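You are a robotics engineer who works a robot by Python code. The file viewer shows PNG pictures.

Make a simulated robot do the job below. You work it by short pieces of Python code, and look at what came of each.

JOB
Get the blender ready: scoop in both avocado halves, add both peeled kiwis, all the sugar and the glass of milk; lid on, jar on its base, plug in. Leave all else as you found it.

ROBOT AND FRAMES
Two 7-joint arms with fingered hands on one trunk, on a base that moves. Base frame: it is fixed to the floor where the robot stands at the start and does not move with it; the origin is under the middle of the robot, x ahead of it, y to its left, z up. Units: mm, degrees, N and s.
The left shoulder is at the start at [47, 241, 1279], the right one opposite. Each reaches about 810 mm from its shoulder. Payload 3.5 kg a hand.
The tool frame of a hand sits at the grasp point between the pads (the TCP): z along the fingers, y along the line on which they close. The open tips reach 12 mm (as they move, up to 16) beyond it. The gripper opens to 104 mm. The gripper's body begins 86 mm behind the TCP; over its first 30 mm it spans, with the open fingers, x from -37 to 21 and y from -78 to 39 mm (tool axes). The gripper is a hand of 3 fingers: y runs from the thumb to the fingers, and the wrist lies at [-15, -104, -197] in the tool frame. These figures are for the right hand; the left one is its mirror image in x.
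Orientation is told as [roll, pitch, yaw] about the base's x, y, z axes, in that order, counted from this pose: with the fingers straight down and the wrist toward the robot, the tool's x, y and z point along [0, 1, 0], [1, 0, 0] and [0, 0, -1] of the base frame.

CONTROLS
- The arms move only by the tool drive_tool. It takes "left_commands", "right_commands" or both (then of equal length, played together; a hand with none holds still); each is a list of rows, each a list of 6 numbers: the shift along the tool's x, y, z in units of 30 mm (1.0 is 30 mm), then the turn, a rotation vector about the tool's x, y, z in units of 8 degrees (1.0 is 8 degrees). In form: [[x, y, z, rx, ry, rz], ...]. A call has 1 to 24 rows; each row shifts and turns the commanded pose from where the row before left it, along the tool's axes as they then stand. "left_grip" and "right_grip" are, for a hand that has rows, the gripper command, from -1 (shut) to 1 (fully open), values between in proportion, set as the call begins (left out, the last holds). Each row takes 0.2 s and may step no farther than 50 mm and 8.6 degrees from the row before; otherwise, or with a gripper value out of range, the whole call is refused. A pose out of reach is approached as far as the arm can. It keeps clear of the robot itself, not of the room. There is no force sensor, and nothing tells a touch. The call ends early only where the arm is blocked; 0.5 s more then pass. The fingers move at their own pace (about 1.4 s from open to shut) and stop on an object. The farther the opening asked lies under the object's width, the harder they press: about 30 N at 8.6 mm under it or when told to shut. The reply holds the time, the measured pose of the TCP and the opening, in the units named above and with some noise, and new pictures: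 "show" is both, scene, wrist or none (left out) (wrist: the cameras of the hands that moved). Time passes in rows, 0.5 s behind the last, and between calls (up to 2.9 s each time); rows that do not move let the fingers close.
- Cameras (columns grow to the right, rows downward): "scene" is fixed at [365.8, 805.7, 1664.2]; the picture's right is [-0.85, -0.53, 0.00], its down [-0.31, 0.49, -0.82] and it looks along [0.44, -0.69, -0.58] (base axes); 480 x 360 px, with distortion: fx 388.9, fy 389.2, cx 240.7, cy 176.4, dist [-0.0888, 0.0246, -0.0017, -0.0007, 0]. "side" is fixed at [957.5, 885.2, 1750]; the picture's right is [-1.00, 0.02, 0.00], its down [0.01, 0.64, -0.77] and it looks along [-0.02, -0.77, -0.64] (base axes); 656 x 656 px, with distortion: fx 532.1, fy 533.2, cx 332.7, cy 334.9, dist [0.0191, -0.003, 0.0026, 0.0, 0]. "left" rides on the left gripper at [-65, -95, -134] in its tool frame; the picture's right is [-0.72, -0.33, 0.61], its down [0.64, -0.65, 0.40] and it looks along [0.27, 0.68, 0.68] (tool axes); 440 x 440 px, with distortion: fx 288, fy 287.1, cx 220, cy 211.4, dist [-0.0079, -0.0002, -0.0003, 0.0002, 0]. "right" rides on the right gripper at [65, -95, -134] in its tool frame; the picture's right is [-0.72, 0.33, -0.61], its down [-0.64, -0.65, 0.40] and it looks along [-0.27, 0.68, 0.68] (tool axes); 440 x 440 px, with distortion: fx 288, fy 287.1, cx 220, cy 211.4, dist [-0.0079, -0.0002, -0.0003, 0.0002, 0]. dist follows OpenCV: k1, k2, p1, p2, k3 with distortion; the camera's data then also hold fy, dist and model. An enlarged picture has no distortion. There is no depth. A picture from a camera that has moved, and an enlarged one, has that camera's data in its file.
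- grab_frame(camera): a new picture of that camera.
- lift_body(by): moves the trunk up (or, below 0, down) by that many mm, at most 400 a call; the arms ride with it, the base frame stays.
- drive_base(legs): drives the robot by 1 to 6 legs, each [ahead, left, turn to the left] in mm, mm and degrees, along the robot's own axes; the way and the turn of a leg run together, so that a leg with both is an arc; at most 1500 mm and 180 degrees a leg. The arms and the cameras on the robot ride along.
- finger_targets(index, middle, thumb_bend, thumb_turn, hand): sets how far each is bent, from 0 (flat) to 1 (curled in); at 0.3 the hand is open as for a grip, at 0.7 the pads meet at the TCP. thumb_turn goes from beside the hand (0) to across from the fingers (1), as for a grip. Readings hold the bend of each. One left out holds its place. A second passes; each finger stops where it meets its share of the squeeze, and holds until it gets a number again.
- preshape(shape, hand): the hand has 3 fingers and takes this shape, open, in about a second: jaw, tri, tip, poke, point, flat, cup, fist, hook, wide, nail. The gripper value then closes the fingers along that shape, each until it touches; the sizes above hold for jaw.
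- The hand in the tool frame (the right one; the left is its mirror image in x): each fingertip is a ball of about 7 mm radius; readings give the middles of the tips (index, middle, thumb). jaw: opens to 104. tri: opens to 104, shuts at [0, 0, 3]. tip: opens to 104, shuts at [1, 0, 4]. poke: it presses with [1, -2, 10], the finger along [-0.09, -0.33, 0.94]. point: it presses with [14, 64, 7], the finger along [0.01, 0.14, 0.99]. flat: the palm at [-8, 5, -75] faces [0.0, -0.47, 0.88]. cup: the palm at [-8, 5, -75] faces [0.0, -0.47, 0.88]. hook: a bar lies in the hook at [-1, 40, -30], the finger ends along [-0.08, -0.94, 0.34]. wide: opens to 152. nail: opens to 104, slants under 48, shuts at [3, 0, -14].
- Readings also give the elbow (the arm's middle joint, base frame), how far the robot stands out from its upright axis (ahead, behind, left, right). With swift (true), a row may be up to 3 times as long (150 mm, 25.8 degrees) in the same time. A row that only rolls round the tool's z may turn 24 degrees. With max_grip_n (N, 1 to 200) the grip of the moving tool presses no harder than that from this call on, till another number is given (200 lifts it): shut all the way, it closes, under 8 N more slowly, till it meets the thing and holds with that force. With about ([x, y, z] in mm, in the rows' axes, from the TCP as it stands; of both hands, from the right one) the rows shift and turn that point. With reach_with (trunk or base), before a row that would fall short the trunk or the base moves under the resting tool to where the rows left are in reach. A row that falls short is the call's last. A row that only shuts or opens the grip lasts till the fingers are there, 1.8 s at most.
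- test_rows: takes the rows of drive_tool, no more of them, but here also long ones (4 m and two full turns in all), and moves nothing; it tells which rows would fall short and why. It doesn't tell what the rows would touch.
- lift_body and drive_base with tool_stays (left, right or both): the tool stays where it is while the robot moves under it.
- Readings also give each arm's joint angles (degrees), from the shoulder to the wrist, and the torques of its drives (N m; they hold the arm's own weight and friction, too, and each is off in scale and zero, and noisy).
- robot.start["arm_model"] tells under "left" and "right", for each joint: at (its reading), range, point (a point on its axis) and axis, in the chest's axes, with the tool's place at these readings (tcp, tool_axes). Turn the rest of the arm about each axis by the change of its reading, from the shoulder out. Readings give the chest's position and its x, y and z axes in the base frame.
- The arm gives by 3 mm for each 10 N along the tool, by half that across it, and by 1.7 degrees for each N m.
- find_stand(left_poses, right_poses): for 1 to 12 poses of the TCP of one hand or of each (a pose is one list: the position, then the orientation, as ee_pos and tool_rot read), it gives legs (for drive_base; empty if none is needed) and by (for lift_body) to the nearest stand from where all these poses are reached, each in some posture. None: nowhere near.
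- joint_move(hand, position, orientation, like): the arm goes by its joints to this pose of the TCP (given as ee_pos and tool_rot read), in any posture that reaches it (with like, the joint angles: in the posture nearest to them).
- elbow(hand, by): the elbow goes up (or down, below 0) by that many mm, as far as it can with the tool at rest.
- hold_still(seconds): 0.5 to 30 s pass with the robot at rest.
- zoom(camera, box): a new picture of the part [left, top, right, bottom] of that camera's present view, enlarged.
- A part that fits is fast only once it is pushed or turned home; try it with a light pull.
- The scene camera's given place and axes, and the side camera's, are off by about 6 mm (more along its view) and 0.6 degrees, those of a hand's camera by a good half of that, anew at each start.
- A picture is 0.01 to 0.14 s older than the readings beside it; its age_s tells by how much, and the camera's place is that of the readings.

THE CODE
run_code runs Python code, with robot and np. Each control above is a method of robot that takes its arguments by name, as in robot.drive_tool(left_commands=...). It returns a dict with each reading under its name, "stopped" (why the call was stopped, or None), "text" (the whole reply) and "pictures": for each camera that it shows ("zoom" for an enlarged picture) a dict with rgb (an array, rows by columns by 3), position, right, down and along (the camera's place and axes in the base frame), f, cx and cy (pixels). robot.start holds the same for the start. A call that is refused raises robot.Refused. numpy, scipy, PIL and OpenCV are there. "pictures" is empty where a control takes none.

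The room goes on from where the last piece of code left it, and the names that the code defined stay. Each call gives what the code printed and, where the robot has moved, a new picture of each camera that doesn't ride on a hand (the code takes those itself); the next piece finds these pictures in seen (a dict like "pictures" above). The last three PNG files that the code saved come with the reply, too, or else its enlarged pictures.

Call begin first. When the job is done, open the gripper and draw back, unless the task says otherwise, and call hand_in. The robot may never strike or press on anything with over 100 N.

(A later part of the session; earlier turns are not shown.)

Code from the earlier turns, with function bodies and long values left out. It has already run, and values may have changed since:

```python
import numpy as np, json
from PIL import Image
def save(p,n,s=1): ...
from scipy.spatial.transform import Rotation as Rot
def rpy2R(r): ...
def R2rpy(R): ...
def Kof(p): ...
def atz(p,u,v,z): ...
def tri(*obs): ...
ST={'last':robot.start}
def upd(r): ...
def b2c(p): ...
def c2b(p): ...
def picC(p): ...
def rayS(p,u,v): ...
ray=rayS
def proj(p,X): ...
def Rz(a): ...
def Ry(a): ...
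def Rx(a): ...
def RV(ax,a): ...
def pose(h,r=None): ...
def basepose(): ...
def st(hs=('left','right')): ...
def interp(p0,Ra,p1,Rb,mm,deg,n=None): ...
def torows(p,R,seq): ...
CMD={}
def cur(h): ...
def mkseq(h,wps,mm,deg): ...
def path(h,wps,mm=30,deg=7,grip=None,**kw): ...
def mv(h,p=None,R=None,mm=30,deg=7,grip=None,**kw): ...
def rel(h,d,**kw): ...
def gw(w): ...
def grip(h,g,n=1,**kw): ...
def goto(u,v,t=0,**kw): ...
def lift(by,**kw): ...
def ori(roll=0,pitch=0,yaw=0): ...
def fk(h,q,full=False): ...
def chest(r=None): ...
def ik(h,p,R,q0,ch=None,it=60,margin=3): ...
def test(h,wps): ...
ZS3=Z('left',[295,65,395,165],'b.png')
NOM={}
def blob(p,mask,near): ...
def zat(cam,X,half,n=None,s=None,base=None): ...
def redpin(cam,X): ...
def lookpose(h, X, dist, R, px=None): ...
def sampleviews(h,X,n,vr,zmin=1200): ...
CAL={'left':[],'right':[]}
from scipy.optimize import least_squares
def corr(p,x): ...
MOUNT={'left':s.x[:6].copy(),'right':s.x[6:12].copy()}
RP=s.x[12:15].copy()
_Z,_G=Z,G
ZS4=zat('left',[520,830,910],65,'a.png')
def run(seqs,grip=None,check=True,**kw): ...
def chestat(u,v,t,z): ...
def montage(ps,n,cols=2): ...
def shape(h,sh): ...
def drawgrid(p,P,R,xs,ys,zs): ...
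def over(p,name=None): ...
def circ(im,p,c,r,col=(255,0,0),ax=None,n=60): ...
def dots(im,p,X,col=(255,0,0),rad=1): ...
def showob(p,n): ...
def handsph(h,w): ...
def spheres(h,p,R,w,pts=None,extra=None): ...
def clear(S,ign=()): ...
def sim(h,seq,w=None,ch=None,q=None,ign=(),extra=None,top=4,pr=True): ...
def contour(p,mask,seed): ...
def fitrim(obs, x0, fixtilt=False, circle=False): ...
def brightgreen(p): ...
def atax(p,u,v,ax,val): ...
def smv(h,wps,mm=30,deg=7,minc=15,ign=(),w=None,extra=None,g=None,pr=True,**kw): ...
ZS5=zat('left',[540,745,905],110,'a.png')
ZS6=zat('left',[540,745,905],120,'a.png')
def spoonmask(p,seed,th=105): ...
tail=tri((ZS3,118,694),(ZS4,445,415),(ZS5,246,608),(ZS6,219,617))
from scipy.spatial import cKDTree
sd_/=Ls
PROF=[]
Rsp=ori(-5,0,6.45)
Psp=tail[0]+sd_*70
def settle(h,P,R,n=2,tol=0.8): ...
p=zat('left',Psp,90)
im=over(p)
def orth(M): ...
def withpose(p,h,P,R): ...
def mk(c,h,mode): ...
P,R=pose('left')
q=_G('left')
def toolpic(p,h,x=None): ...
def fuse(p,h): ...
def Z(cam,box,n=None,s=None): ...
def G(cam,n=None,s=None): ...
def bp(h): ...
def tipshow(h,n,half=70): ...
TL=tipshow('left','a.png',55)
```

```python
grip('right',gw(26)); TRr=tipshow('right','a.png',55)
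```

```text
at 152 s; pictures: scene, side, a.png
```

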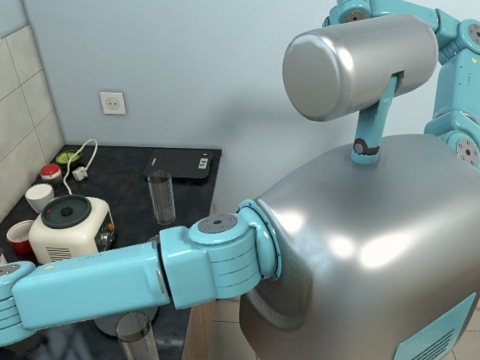

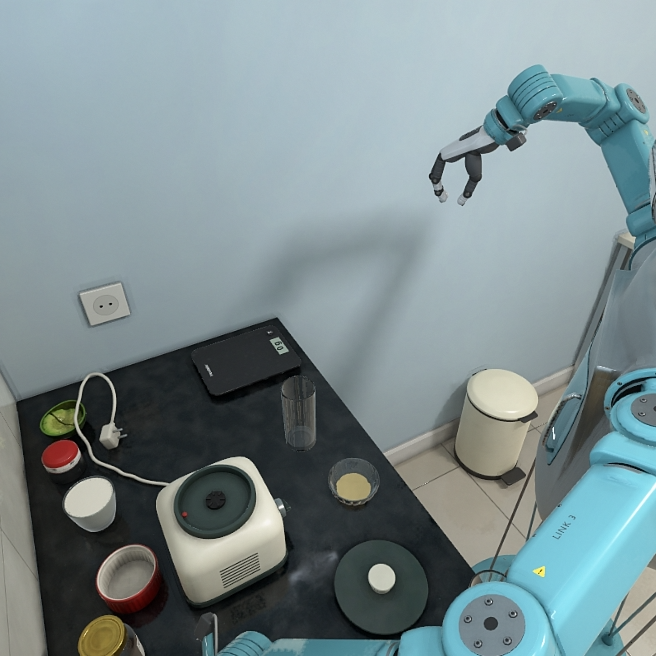

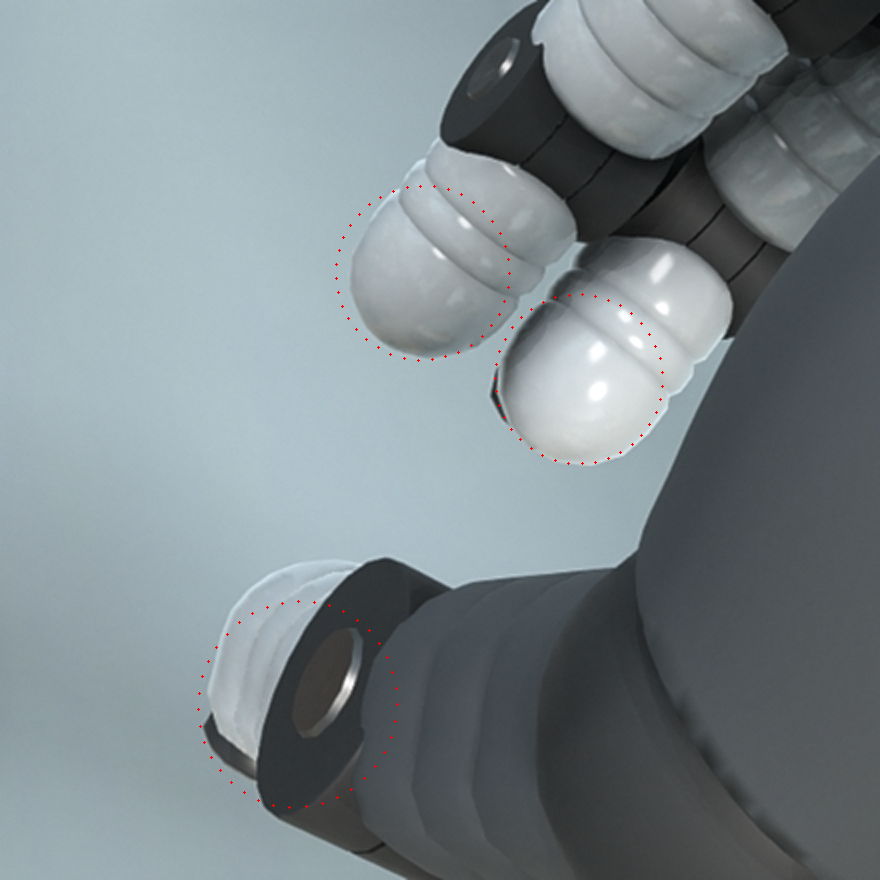

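```python
TIPO={}
for h,(p,tips),offs in(('left',TL,[(10,29),(20,15),(25,20)]),('right',TRr,[(10,-3),(3,0),(15,-20)])):
    t=toolpic(p,h); TIPO[h]=[(p,c,proj(t,c)+np.array(o)) for c,o in zip(tips,offs)]
def res(x):
    X=x[12:15]; r=[]
    for k,h in enumerate(('left','right')):
        m=x[6*k:6*k+6]
        for c in CAL[h]:
            o,w=ray(corr(mk(c,h,'avg_ee'),m),c[1],c[2]); d=X-o; r+=list((d-w*(d@w))/0.7)
        for p,c,uv in TIPO[h]:
            o,w=ray(toolpic(p,h,m),*uv); d=c-o; r+=list((d-w*(d@w))/0.8)
        r+=list(m[:3]/2.5)+list(m[3:]/0.25)
    return np.array(r)
s_=least_squares(res,np.r_[np.zeros(12),RP]); print(np.round(s_.x,2).tolist(),round(np.sqrt(np.mean(s_.fun**2)),2))
OLD={h:MOUNT[h].copy() for h in MOUNT}
MOUNT={'left':s_.x[:6].copy(),'right':s_.x[6:12].copy()}; RP=s_.x[12:15].copy()
def recal(p,h):
    q=dict(p); M=np.array([p['right'],p['down'],p['along']]).T@Rot.from_rotvec(np.radians(OLD[h][3:])).as_matrix().T
    q['position']=p['position']-M@OLD[h][:3]; q['right'],q['down'],q['along']=M.T; return corr(q,MOUNT[h])
for n_ in 'PR1 PR2 PR3 PR4 ZC3 ZC4 ZA1 ZA2 ZK2 ZA3'.split(): globals()[n_]=recal(globals()[n_],'right')
for n_ in 'PL1 PL3 ZS3 ZS4 ZS5 ZS6'.split(): globals()[n_]=recal(globals()[n_],'left')
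tail=tri((ZS3,118,694),(ZS4,445,415),(ZS5,246,608),(ZS6,219,617)); neck=tri((ZS3,533,340),(ZS4,615,97),(ZS5,532,364),(ZS6,533,353)); tip=tri((ZS3,744,183),(ZS5,686,250),(ZS6,703,217))
print(tail,neck,tip); print(bp('left')[0], pose('left')[0], cur('left')[0])
```

```text
[-3.02, -0.17, -3.45, -0.13, 0.09, 0.13, 1.01, 1.48, 0.27, 0.03, 0.48, -0.21, 408.26, 508.6, 1030.01] 0.64
(array([534.1, 828.5, 897.1]), [0.5, 0.8, 1.0, 0.7]) (array([546.3, 711.5, 905.8]), [0.6, 1.5, 1.8, 0.7]) (array([553.8, 657.4, 898. ]), [0.9, 0.6, 0.3])
[539.7 758.9 914.3] [539.4 760.3 914.2] [540.7 758.5 914.5]
at 152 s; pictures: none, as the robot has not moved
```

```python
SP_tail=tail[0].copy(); SP_tip=tip[0].copy()
Psp=np.array([543.2,758,909.]); mv('left',Psp,Rsp,mm=4); print(bp('left')[0])
grip('left',-1,n=6); print(ST['last']['left_gripper_width'],ST['last']['left_fingertips'],bp('left')[0]); SPG=bp('left')
p1=G('left',s=1)
rel('left',[0,0,25],mm=8); print(ST['last']['left_gripper_width'],ST['last']['left_fingertips'])
p2=G('left',s=1); SPH0=Z('left',[180,100,440,360],'b.png')
montage([p1,p2],'a.png')
```

```text
dev left [-1.8  1.2  4.3] 0.2
[541.  758.3 913.3]
4.2 [[-4.9, -2.9, -0.7], [11.9, 11.0, 1.4], [3.4, 5.6, -2.5]] [542.2 759.1 911.1]
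0.1 [[-5.3, -1.1, 1.3], [11.4, 9.2, 5.3], [4.2, 4.1, 0.1]]
at 155 s; pictures: scene, side, b.png, a.png
```

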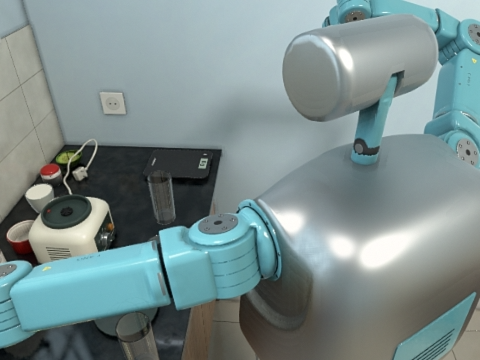

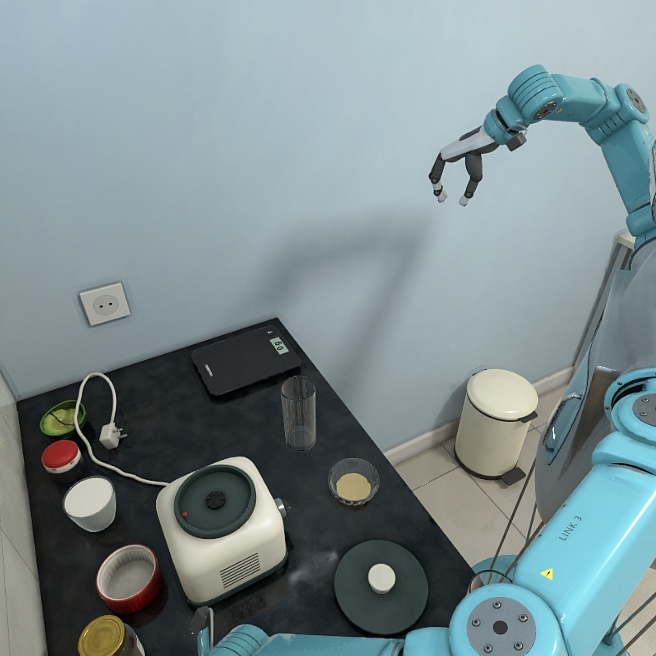

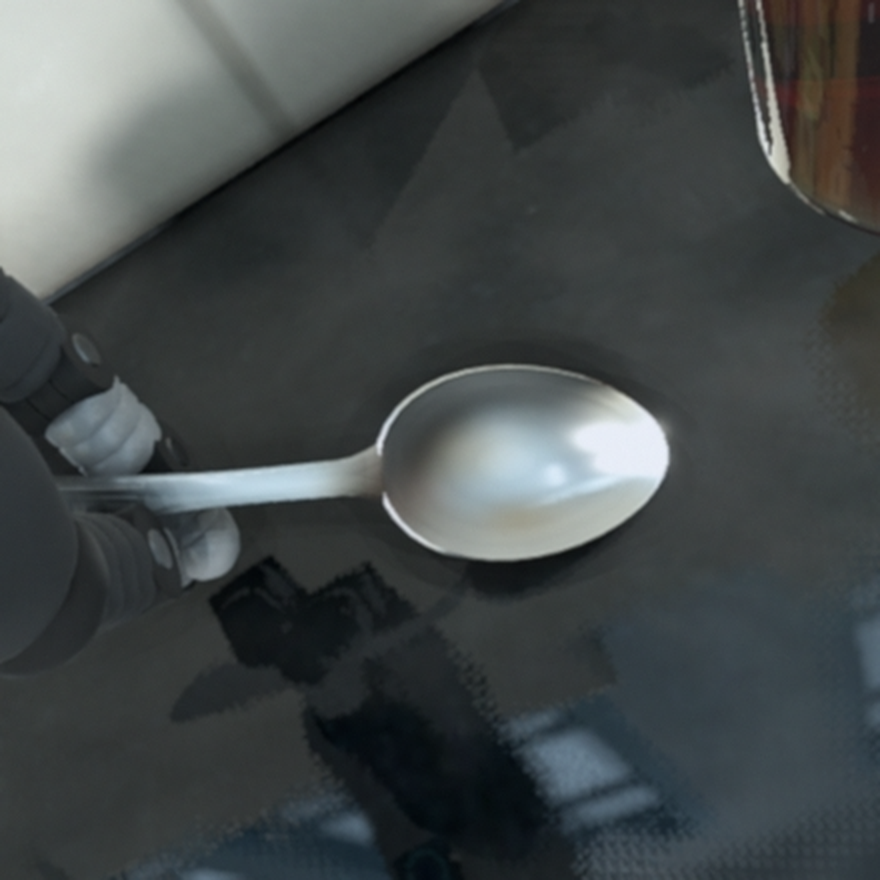

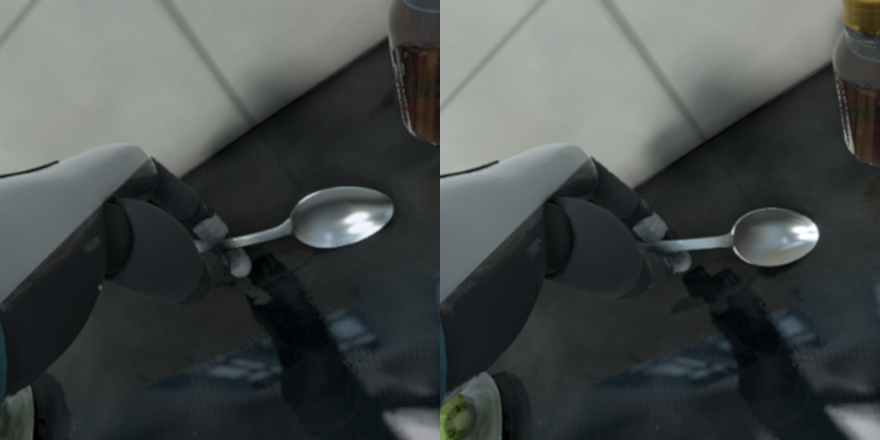

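```python
mv('left',[543.2,758,917],Rsp,mm=5)
grip('left',gw(15),n=4); p1=G('left',s=1); grip('left',gw(32),n=4); p2=G('left',s=1); print(ST['last']['left_fingertips'])
rel('left',[0,0,30],mm=8); p3=G('left',s=1)
smv('left',[([470,800,1020],ori(0,10,6))]); ZS7=zat('left',[540,745,905],120,'b.png')
montage([p1,p2,p3],'a.png')
```

```text
[[-5.4, 22.5, 4.0], [11.6, 23.2, 4.2], [0.7, -23.7, 2.5]]
left ikerr 0.0 q [ 88.7  92.1 -91.2  84.8  66.5 -69.9  64.6] elb [ 210.1 1010.4 1266.2] [('back', (37, 0, 13)), ('counter', (52, 0, 19)), ('base', (120, 0, 39)), ('honey', (123, 0, 3))]
at 162 s; pictures: scene, side, b.png, a.png
```

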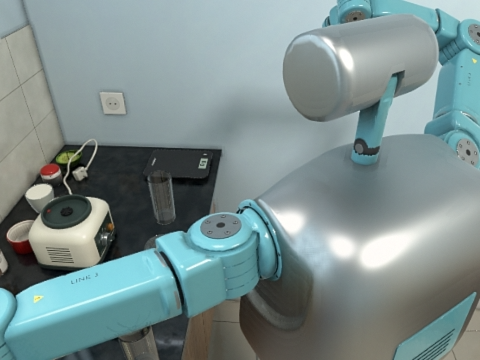

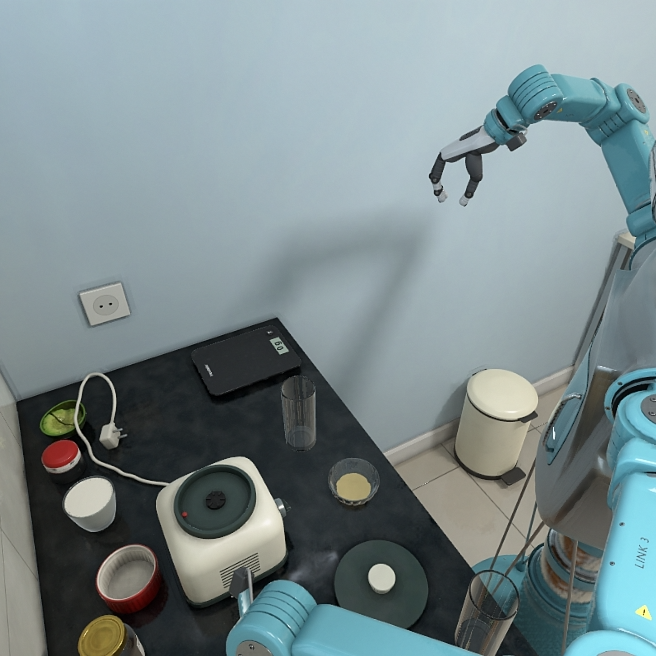

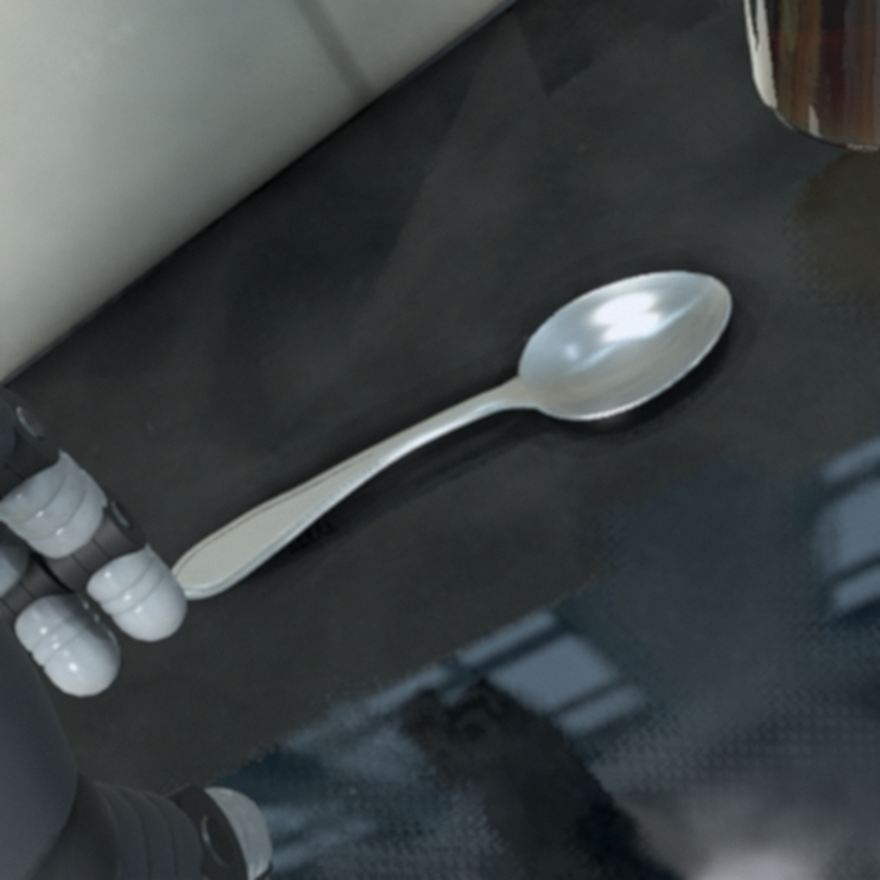

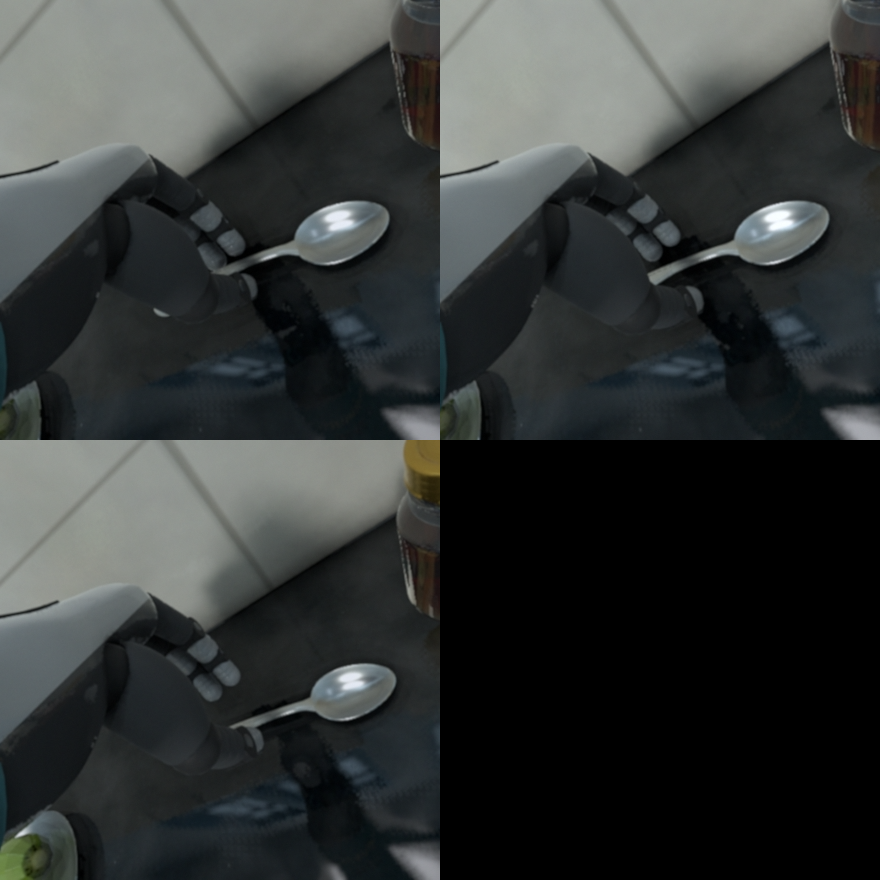

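```python
def uncorr(p,x):
    q=dict(p); M=np.array([p['right'],p['down'],p['along']]).T@Rot.from_rotvec(np.radians(x[3:])).as_matrix().T
    q['position']=p['position']-M@x[:3]; q['right'],q['down'],q['along']=M.T; return q
U={n_:uncorr(globals()[n_],MOUNT['left']) for n_ in 'ZS3 ZS4 ZS5 ZS6 ZS7 PL3 SPH0'.split()}
U.update({n_:uncorr(globals()[n_],MOUNT['right']) for n_ in 'PR1 PR2 ZC3 ZC4'.split()})
FE=[([('ZS3',118,694),('ZS4',445,415),('ZS5',246,608),('ZS6',219,617)],None),
 ([('ZS3',533,340),('ZS4',615,97),('ZS5',532,364),('ZS6',533,353)],None),
 ([('ZS3',744,183),('ZS5',686,250),('ZS6',703,217)],None),
 ([('ZS3',290,844),('ZS4',578,509),('ZS5',362,753)],0),
 ([('ZS3',20,475),('ZS4',348,261),('ZS5',196,434),('ZS6',127,405),('ZS7',150,427)],0),
 ([('ZS3',604,116),('ZS7',581,148),('SPH0',531,210)],0)]
for ob,_ in FE: print(tri(*[(globals()[n_],u,v) for n_,u,v in ob]),tri(*[(U[n_],u,v) for n_,u,v in ob]))
X0=np.concatenate([tri(*[(U[n_],u,v) for n_,u,v in ob])[0] for ob,_ in FE])
def res(x):
    X=x[12:15]; r=[]
    for k,h in enumerate(('left','right')):
        m=x[6*k:6*k+6]
        for c in CAL[h]:
            o,w=ray(corr(mk(c,h,'avg_ee'),m),c[1],c[2]); d=X-o; r+=list((d-w*(d@w))/0.7)
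        for p,c,uv in TIPO[h]:
            o,w=ray(toolpic(p,h,m),*uv); d=c-o; r+=list((d-w*(d@w))/0.8)
        r+=list(m[:3]/2.5)+list(m[3:]/0.25)
    for i,(ob,z) in enumerate(FE):
        Y=x[16+3*i:19+3*i]
        for n_,u,v in ob:
            o,w=ray(corr(U[n_],x[:6]),u,v); d=Y-o; r+=list((d-w*(d@w))/1.3)
        if z is not None: r.append((Y[2]-x[15])/.3)
    r.append((x[15]-902)/1.)
    return np.array(r)
s_=least_squares(res,np.r_[np.zeros(12),RP,901,X0]); print(np.round(s_.x,2).tolist(),round(np.sqrt(np.mean(s_.fun**2)),2))
```

```text
(array([534.1, 828.5, 897.1]), [0.5, 0.8, 1.0, 0.7]) (array([534.5, 826.6, 896.2]), [0.7, 0.8, 1.1, 0.3])
(array([546.3, 711.5, 905.8]), [0.6, 1.5, 1.8, 0.7]) (array([546.5, 710.5, 905.5]), [1.0, 1.1, 1.8, 0.2])
(array([553.8, 657.4, 898. ]), [0.9, 0.6, 0.3]) (array([553.2, 657.5, 899.4]), [1.2, 0.9, 0.3])
(array([471. , 813.7, 898.7]), [0.8, 1.2, 1.3]) (array([473.5, 812.6, 895.1]), [0.9, 1.3, 1.6])
(array([609.1, 819.5, 896.7]), [0.7, 1.3, 1.8, 0.5, 0.7]) (array([609. , 817.7, 896. ]), [0.9, 1.4, 1.8, 0.3, 0.5])
(array([600.9, 666.4, 888.8]), [0.5, 0.1, 0.6]) (array([602.3, 665.6, 886.4]), [0.5, 0.6, 0.5])
[-3.37, 0.31, -3.2, -0.04, 0.15, 0.11, 0.95, 1.46, 0.29, 0.02, 0.5, -0.21, 408.26, 508.39, 1030.06, 901.27, 534.03, 828.13, 897.44, 546.36, 711.22, 905.93, 553.66, 657.34, 898.6, 469.86, 812.82, 901.26, 606.05, 818.1, 901.23, 591.65, 669.0, 901.27] 0.56
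at 162 s; pictures: none, as the robot has not moved
```

```python
smv('left',[([380,760,1200],ori(0,0,-10)),([160,520,1300],ori(0,0,-55))])
grip('right',1); lift(1330-chest()[0][2]); st()
r=upd(robot.drive_base(legs=[[0,0,60]])); CMD.clear(); st()
goto(-295,700,60); st()
```

```text
left ikerr 0.0 q [ 110.9   51.5  -64.   108.    78.6 -105.3   56.2] elb [ 227.5  814.1 1338.7] [('back', (101, 0, 13)), ('counter', (131, 0, 19)), ('jar', (155, 1, 49)), ('spout', (164, 0, 49))]
t 172.8 base [-293.9  799.8  -60.5] chest [-284.8  784.9 1333.5] trunk [-426.0, 328.0]
left [ 160.5  520.4 1358.6] rpy [  0.    0.2 -54.8] w 31.0 jaw q [  95.4   44.5  -46.8  106.    68.2 -114.7   51.8] elb [ 219.4  788.1 1363.5]
right [-251.8  320.1 1359.7] rpy [  0.   -0.1 -60.6] w 99.2 jaw q [ 112.9   47.2  -68.3  112.3  -97.5  102.8 -117.6] elb [-554.7  366.  1419. ]
t 175.7 base [-294.9  799.4   -0.4] chest [-276.7  798.7 1332.9] trunk [-427.0, 327.0]
left [ 175.4 1052.6 1359.1] rpy [-0.   0.2  5.1] w 31.0 jaw q [  95.5   44.5  -46.8  105.9   68.3 -114.7   51.8] elb [ -23.9 1233.4 1362.6]
right [ 141.6  595.5 1361.4] rpy [-0.1 -0.2 -0.8] w 99.2 jaw q [ 113.1   47.1  -68.4  112.2  -97.4  102.8 -117.7] elb [ -52.9  351.2 1419.1]
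t 179.4 base [-293.3  703.3   60.4] chest [-285.8  714.5 1333.5] trunk [-427.0, 327.0]
left [-283.8 1231.5 1359.4] rpy [ 0.   0.1 65.7] w 31.0 jaw q [  95.5   44.5  -46.8  105.9   68.3 -114.7   51.8] elb [-543.3 1146.3 1362.3]
right [  98.   978.5 1361. ] rpy [-0.1 -0.2 59.9] w 99.2 jaw q [ 113.1   47.1  -68.4  112.2  -97.4  102.8 -117.7] elb [ 210.7  692.3 1421.4]
at 179 s; pictures: scene, side
```

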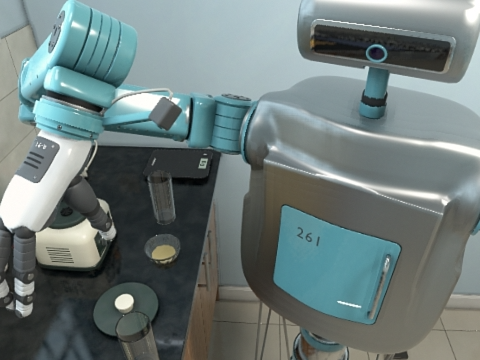

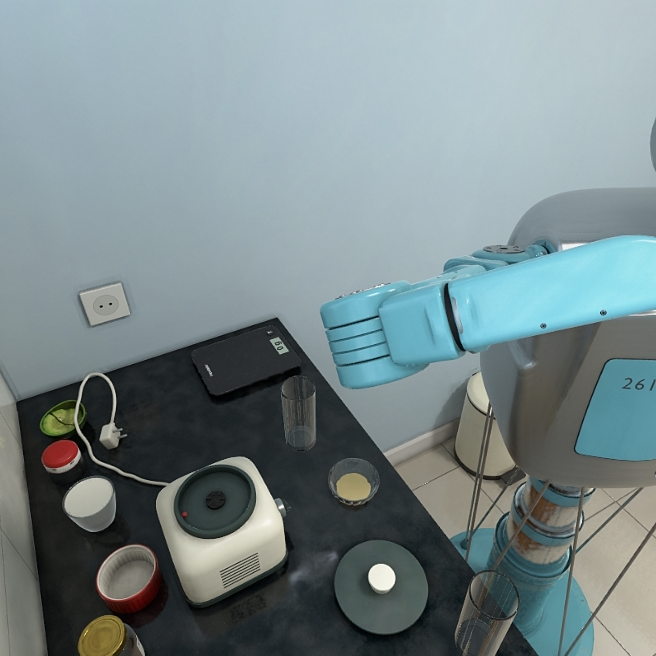

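```python
smv('right',[([330,720,1220],ori(0,0,15))])
lift(1265-chest()[0][2],tool_stays='both')
smv('right',[([400,680,1120],ori(0,-10,10))]); ZS8=zat('right',[535,745,905],100,'a.png')
smv('right',[([490,690,1070],ori(0,25,0))]); ZS9=zat('right',[535,745,905],120,'b.png'); st(['right'])
```

```text
right ikerr 0.0 q [  99.6  105.   -77.4  125.2 -113.7   90.  -118.3] elb [ 166.8  419.9 1332.8] [('back', (182, 12, 11)), ('glassA', (214, 8, 32)), ('glassB', (215, 12, 49)), ('base', (226, 12, 32))]
right ikerr 0.0 q [  98.5  114.5  -86.7  122.4 -128.5   72.3 -117.5] elb [ 138.4  395.2 1263.2] [('base', (104, 4, 32)), ('seat', (113, 4, 32)), ('glassB', (145, 4, 49)), ('back', (148, 4, 16))]
right ikerr 0.2 q [  96.    80.7  -84.4   54.5 -100.5   85.6 -146.3] elb [ 232.2  544.6 1267.5] [('back', (41, 5, 38)), ('honey', (64, 5, 19)), ('base', (103, 1, 32)), ('seat', (114, 0, 32))]
t 188.0 base [-293.3  703.3   60.3] chest [-279.3  724.6 1270.2] trunk [-362.0, 392.0]
right [ 490.1  690.5 1071.1] rpy [ 0.  24.7 -0.3] w 99.3 jaw q [  93.6   80.6  -82.4   54.5 -100.8   85.1 -145.7] elb [ 231.1  547.5 1270. ]
at 188 s; pictures: scene, side, a.png, b.png
```

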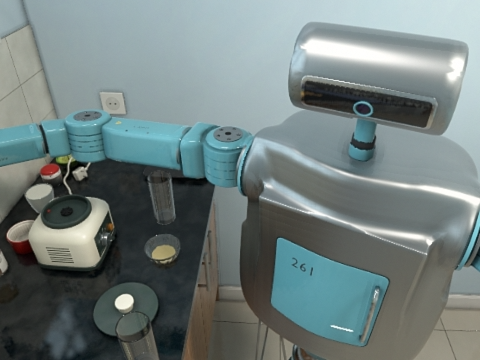

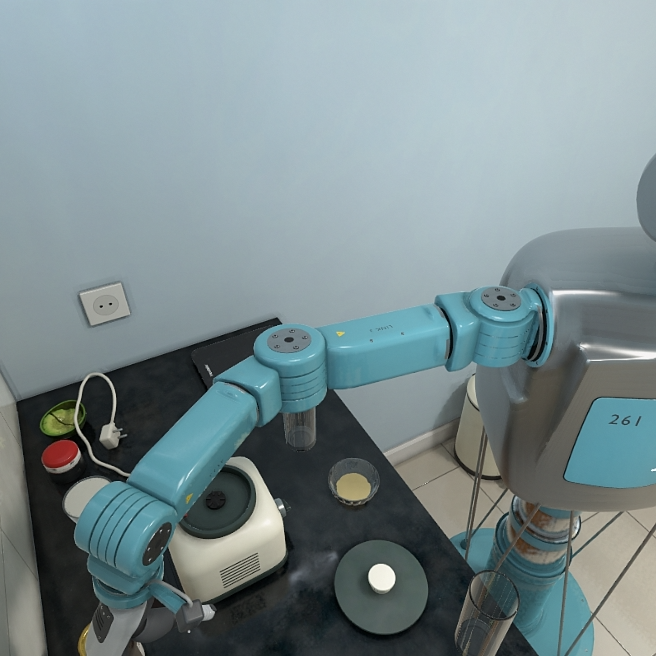

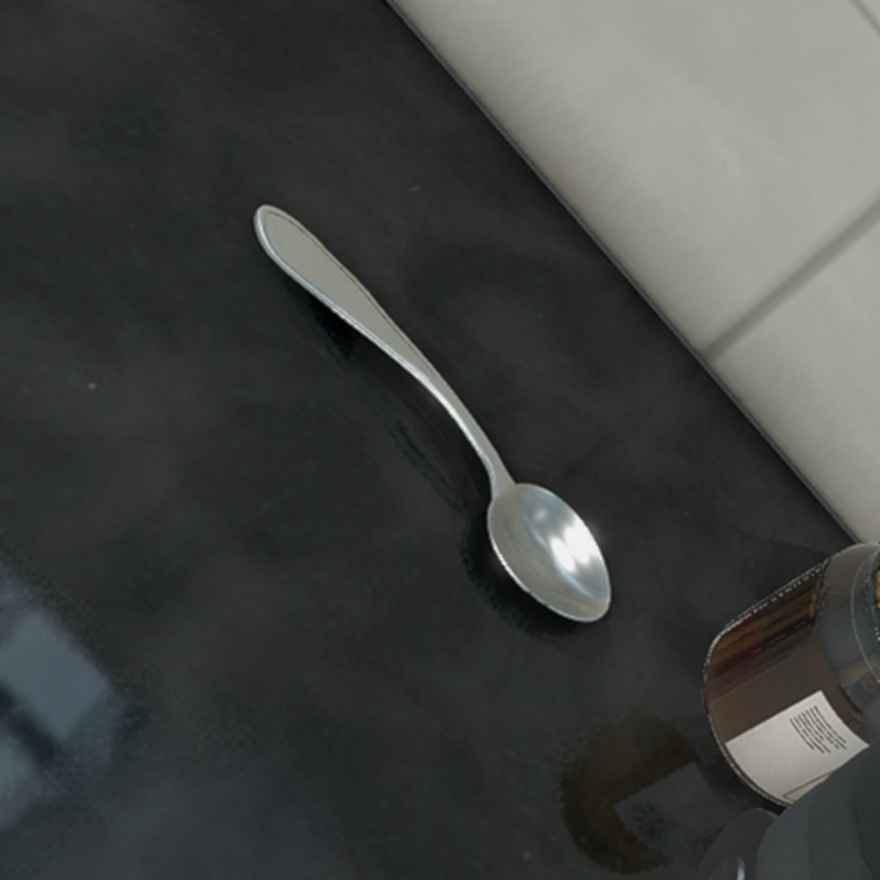

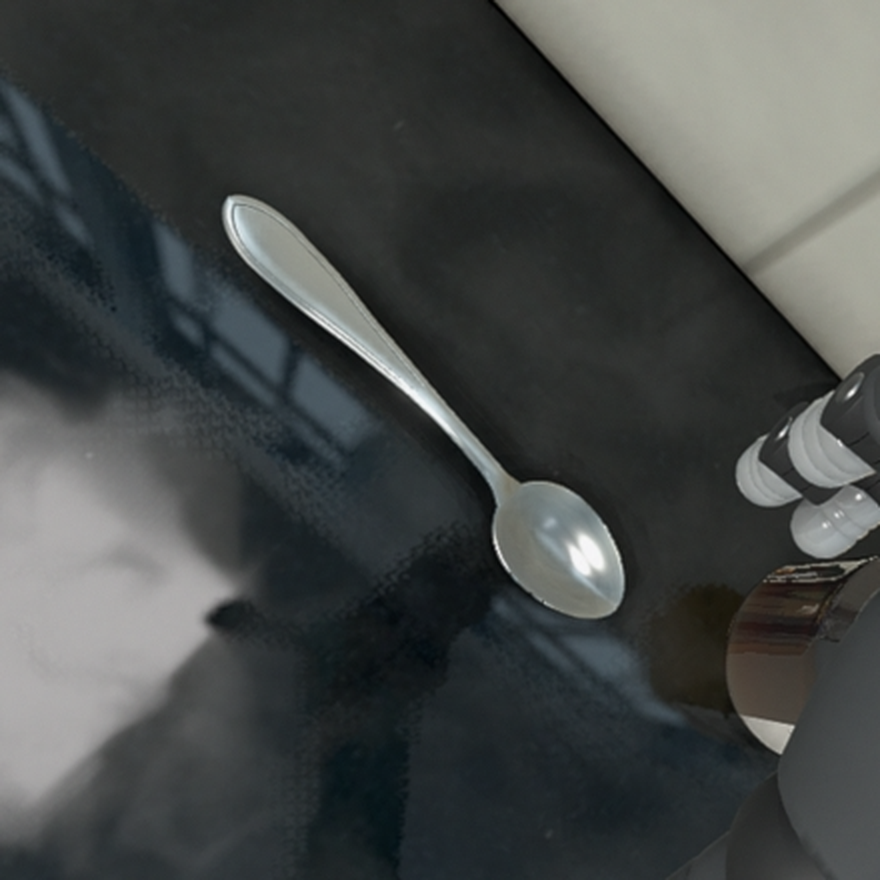

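```python
print('speck',tri((ZS8,92,386),(ZS9,88,455)),tri((ZS8,92,386),(ZS9,88,455),(ZS3,290,844),(ZS5,362,753)))
print('speck',tri((ZS8,414,189),(ZS9,400,125)),tri((ZS8,414,189),(ZS9,400,125),(ZS6,127,405),(ZS7,150,427)))
print('speck',tri((ZS8,526,855),(ZS9,549,834)))
tail=tri((ZS8,262,207),(ZS9,230,197)); neck=tri((ZS8,502,484),(ZS9,506,490),(ZS7,525,393)); tip=tri((ZS8,601,618),(ZS9,611,613),(ZS7,729,291))
print(tail,neck,tip)
cons=[(ZS7,spoonmask(ZS7,(260,535),118)),(ZS8,spoonmask(ZS8,(310,270),95)),(ZS9,spoonmask(ZS9,(280,250),105))]
trees=[cKDTree(c) for p,c in cons]
sd_=tip[0]-tail[0]; sd_[2]=0; Ls=np.linalg.norm(sd_); sd_/=Ls; sw=np.cross([0,0,1],sd_)
print(Ls,np.degrees(np.arctan2(sd_[1],sd_[0])))
PROF=[]
for s_ in list(range(8,115,10))+[124,132,140,148,156,162]:
    best=None
    for z in np.arange(898,922,.5):
        for w in np.arange(1.5,20,.5):
            X=np.array([tail[0]+sd_*s_+sw*k*w for k in(1,-1)]); X[:,2]=z
            e=sum((t.query(proj(p,X))[0]**2).sum() for (p,c),t in list(zip(cons,trees))[1:])
            if best is None or e<best[0]: best=(e,z,w)
    PROF.append((s_,best[1],2*best[2])); print(s_,best[1],2*best[2],round(best[0]))
```

```text
speck (array([470.1, 813.4, 900.6]), [0.5, 0.5]) (array([470.6, 813.7, 898.6]), [0.9, 0.5, 0.8, 1.1])
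speck (array([605.9, 819.1, 899.7]), [0.9, 0.9]) (array([608.1, 819.6, 897.8]), [1.0, 1.5, 1.0, 0.5])
speck (array([460.5, 641.9, 901.1]), [0.4, 0.4])
(array([551.7, 836.7, 900.4]), [0.8, 0.8]) (array([534.2, 721.2, 911.5]), [1.2, 0.2, 1.0]) (array([525.5, 670.8, 911.8]), [0.4, 0.3, 0.7])
167.97742168692668 -99.0024991668863
8 900.0 15.0 6
18 901.0 18.0 3
28 903.5 17.0 2
38 906.5 15.0 3
48 908.5 13.0 1
58 911.0 10.0 2
68 913.5 9.0 4
78 915.5 7.0 4
88 916.5 6.0 6
98 916.0 5.0 13
108 915.5 5.0 15
124 912.0 24.0 12
132 911.5 32.0 14
140 912.0 33.0 23
148 913.0 31.0 18
156 912.5 26.0 32
162 912.5 18.0 20
at 188 s; pictures: none, as the robot has not moved
```

```python
def servo(h,P,R=None,n=2,tol=0.9):
    P=np.array(P,float)
    for i in range(n):
        e=P-bp(h)[0]
        if np.linalg.norm(e)<tol: break
        c,Rc=cur(h); run({h:[(c+e,Rc)]},check=False)
    print('at',bp(h)[0],'err',bp(h)[0]-P)
Rsp2=ori(2,0,-9); Psp2=tail[0]+sd_*96; Psp2[2]=918.5
SPN=dict(tail=tail[0].copy(),dir=sd_.copy())
smv('right',[(Psp2+[-10,0,70],Rsp2),(Psp2+[0,0,25],Rsp2)],minc=10,g=gw(24),w=24)
smv('right',[(Psp2,Rsp2)],mm=8,minc=-5); servo('right',Psp2); print(ST['last']['right_fingertips'])
p=zat('right',Psp2,80); im=over(p); dots(im,p,[tail[0]+sd_*s_+[0,0,z-tail[0][2]] for s_,z,w in PROF],rad=2)
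P,R=bp('right'); dots(im,p,[P+R@t for t in ST['last']['right_fingertips']],(0,255,0),3); Image.fromarray(im).save('a.png')
```

```text
right ikerr 0.1 q [  76.8   76.4  -93.6   65.1 -123.    52.3 -102.8] elb [ 234.3  561.3 1236.5] [('back', (29, 5, 13)), ('counter', (32, 5, 19)), ('honey', (73, 1, 16)), ('base', (119, 0, 32))]
right ikerr 0.1 q [  78.    74.6 -100.    62.7 -121.8   48.1 -100.3] elb [ 235.8  571.3 1230.2] [('counter', (7, 3, 19)), ('back', (28, 0, 13)), ('honey', (74, 3, 10)), ('base', (108, 3, 43))]
at [536.5 742.3 918. ] err [-0.2  0.5 -0.5]
[[6.0, 18.4, 3.9], [-10.6, 17.9, 3.6], [0.9, -18.1, 2.3]]
at 192 s; pictures: scene, side, a.png
```

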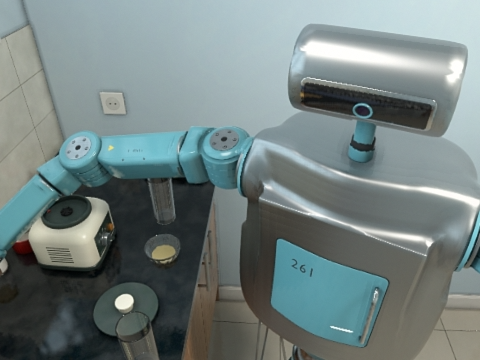

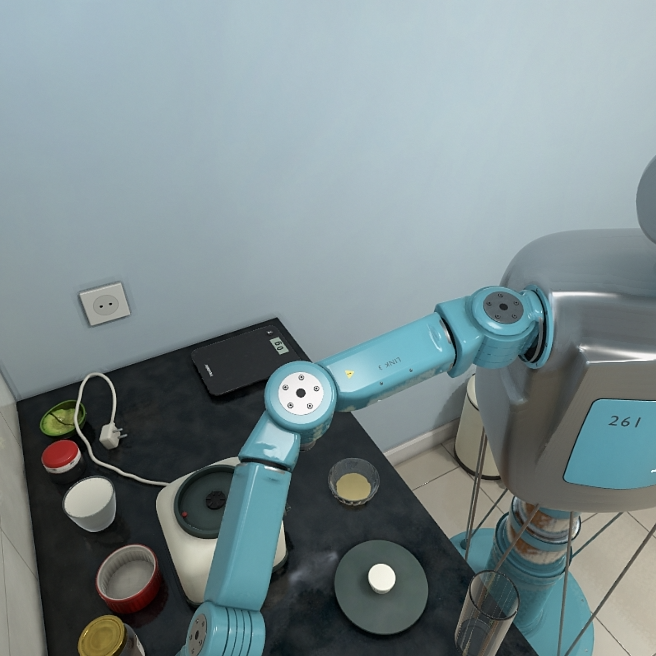

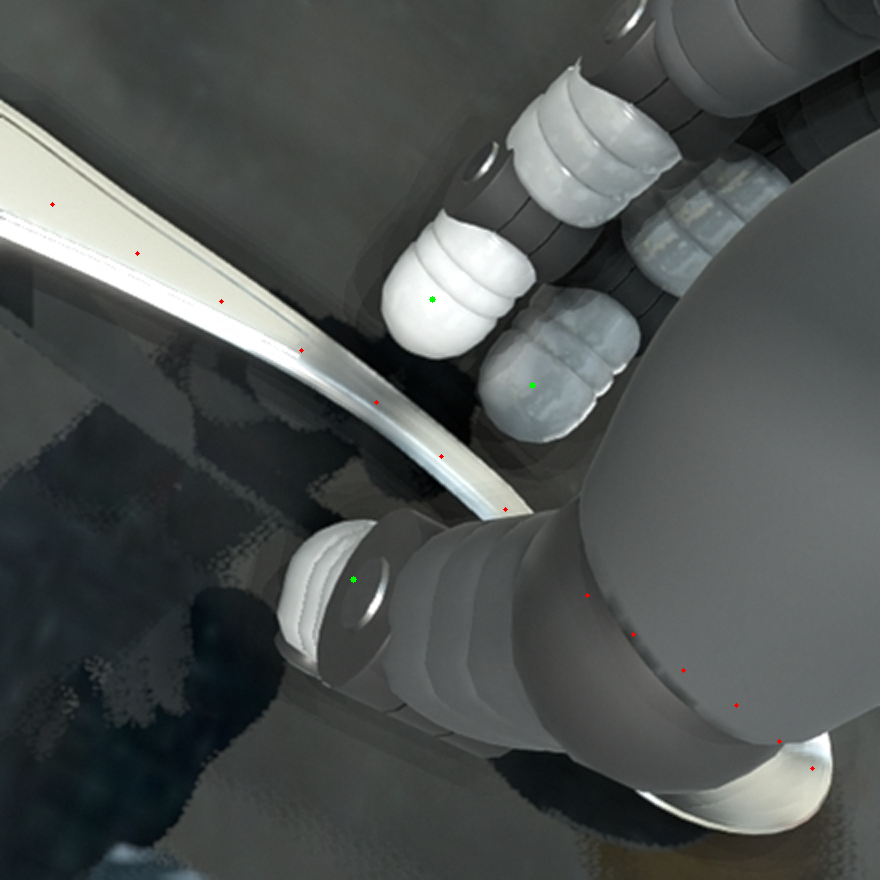

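```python
grip('right',-1,n=10,max_grip_n=6); print(ST['last']['right_gripper_width'],ST['last']['right_fingertips']); SPG=bp('right')
p1=Z('right',[20,80,340,400])
rel('right',[0,0,20],mm=6); print(ST['last']['right_gripper_width'],ST['last']['right_fingertips'])
p2=Z('right',[20,80,340,400])
montage([p1,p2],'a.png')
```

```text
0.2 [[5.7, 1.8, 4.2], [-11.1, 2.3, 3.1], [-0.1, -4.1, 1.8]]
0.2 [[6.1, 3.1, 2.4], [-11.1, 2.3, 3.1], [-0.1, -4.1, 1.8]]
at 196 s; pictures: scene, side, a.png
```

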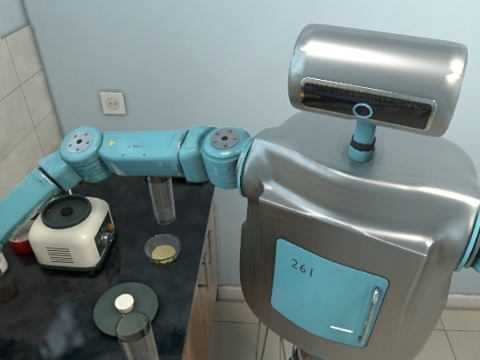

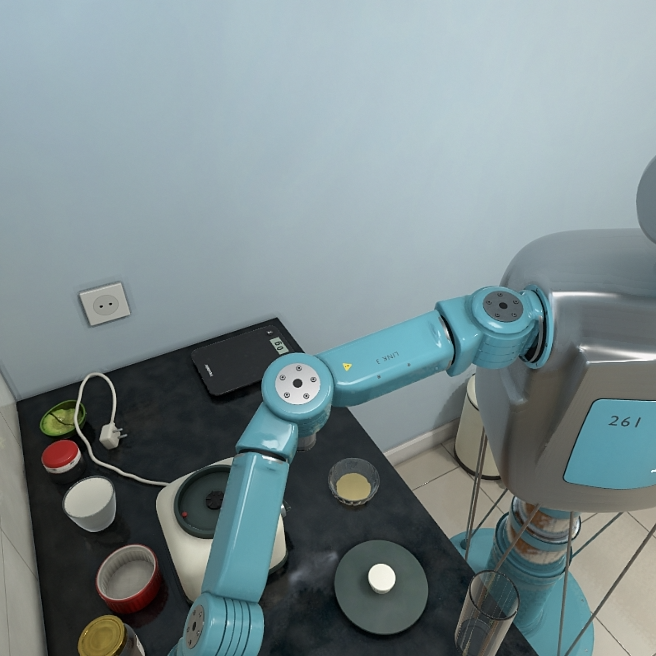

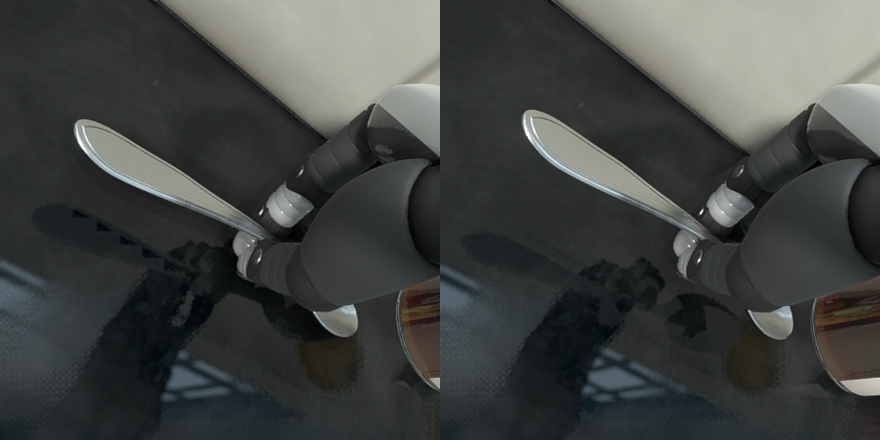

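```python
rel('right',[-15,0,15],mm=6); q0=Z('right',[20,80,340,400])
mv('right',None,ori(-10,0,-9),deg=4); q1=Z('right',[20,80,340,400])
mv('right',None,ori(8,0,-9),deg=4); q2=Z('right',[20,80,340,400])
mv('right',None,ori(0,0,-9),deg=4); q3=Z('right',[150,200,270,320])
montage([q0,q1,q2,q3],'a.png'); print(ST['last']['right_gripper_width'],ST['last']['right_fingertips'])
```

```text
0.2 [[5.9, 2.3, 3.2], [-11.1, 2.3, 3.1], [0.2, -3.9, 1.8]]
at 201 s; pictures: scene, side, a.png
```

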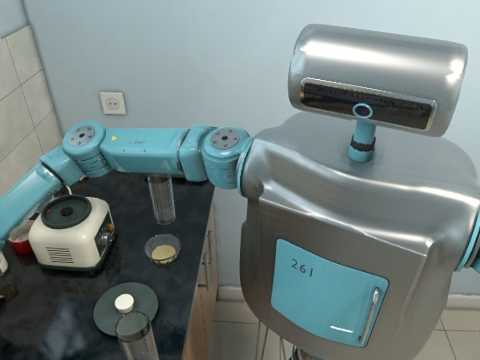

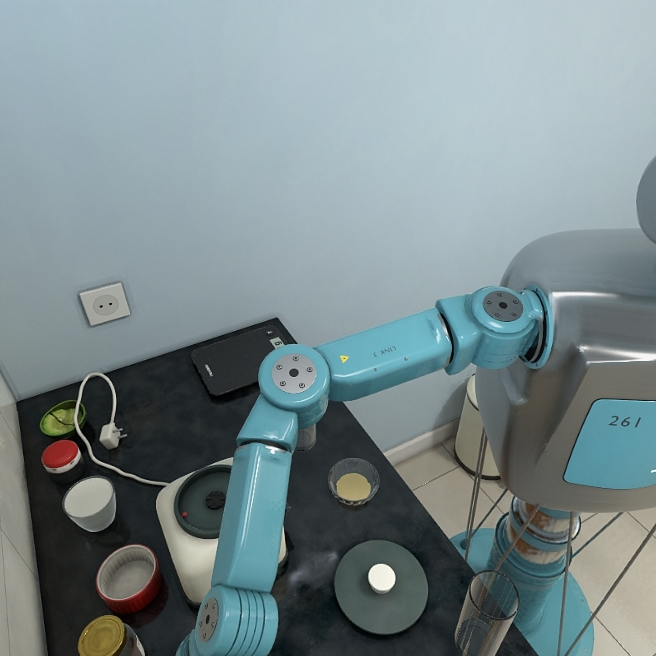

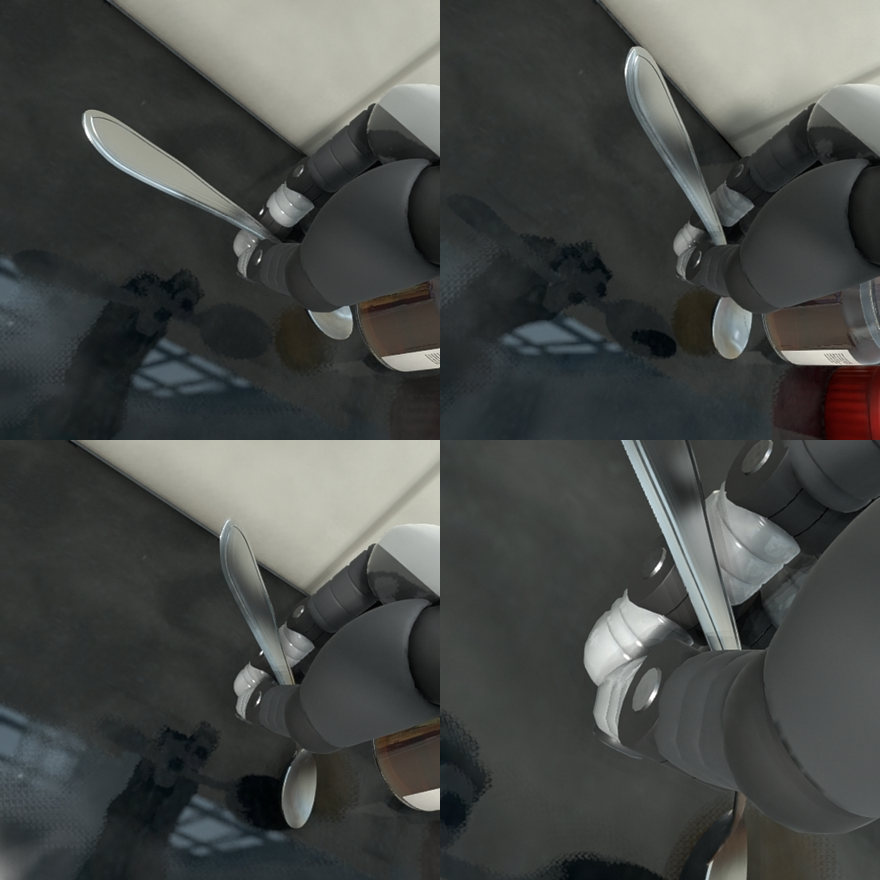

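```python
c=cur('right')[0]; print(c)
mv('right',[c[0],c[1]+15,917],ori(0,0,-9),mm=5); q0=G('right',s=1)
grip('right',gw(30),n=8); q1=G('right',s=1)
rel('right',[0,0,35],mm=8); 
smv('right',[([400,680,1120],ori(0,-10,10))]); ZS8=zat('right',[520,745,905],100,'b.png')
smv('right',[([470,690,1070],ori(0,25,0))]); ZS9=zat('right',[520,745,905],120,'c.png')
montage([q0,q1],'a.png')
```

```text
[521.  742.  952.5]
right ikerr 0.0 q [  90.9  114.9  -81.3  122.5 -127.2   69.8 -115.5] elb [ 137.   394.5 1277.4] [('back', (59, 0, 13)), ('counter', (62, 0, 32)), ('honey', (88, 0, 13)), ('base', (98, 5, 32))]
right ikerr 0.1 q [  89.9   85.1  -78.5   64.  -100.8   86.4 -141.2] elb [ 225.1  523.  1266.7] [('back', (61, 5, 38)), ('honey', (89, 5, 16)), ('base', (104, 3, 32)), ('seat', (120, 0, 32))]
at 211 s; pictures: scene, side, b.png, c.png, a.png
```

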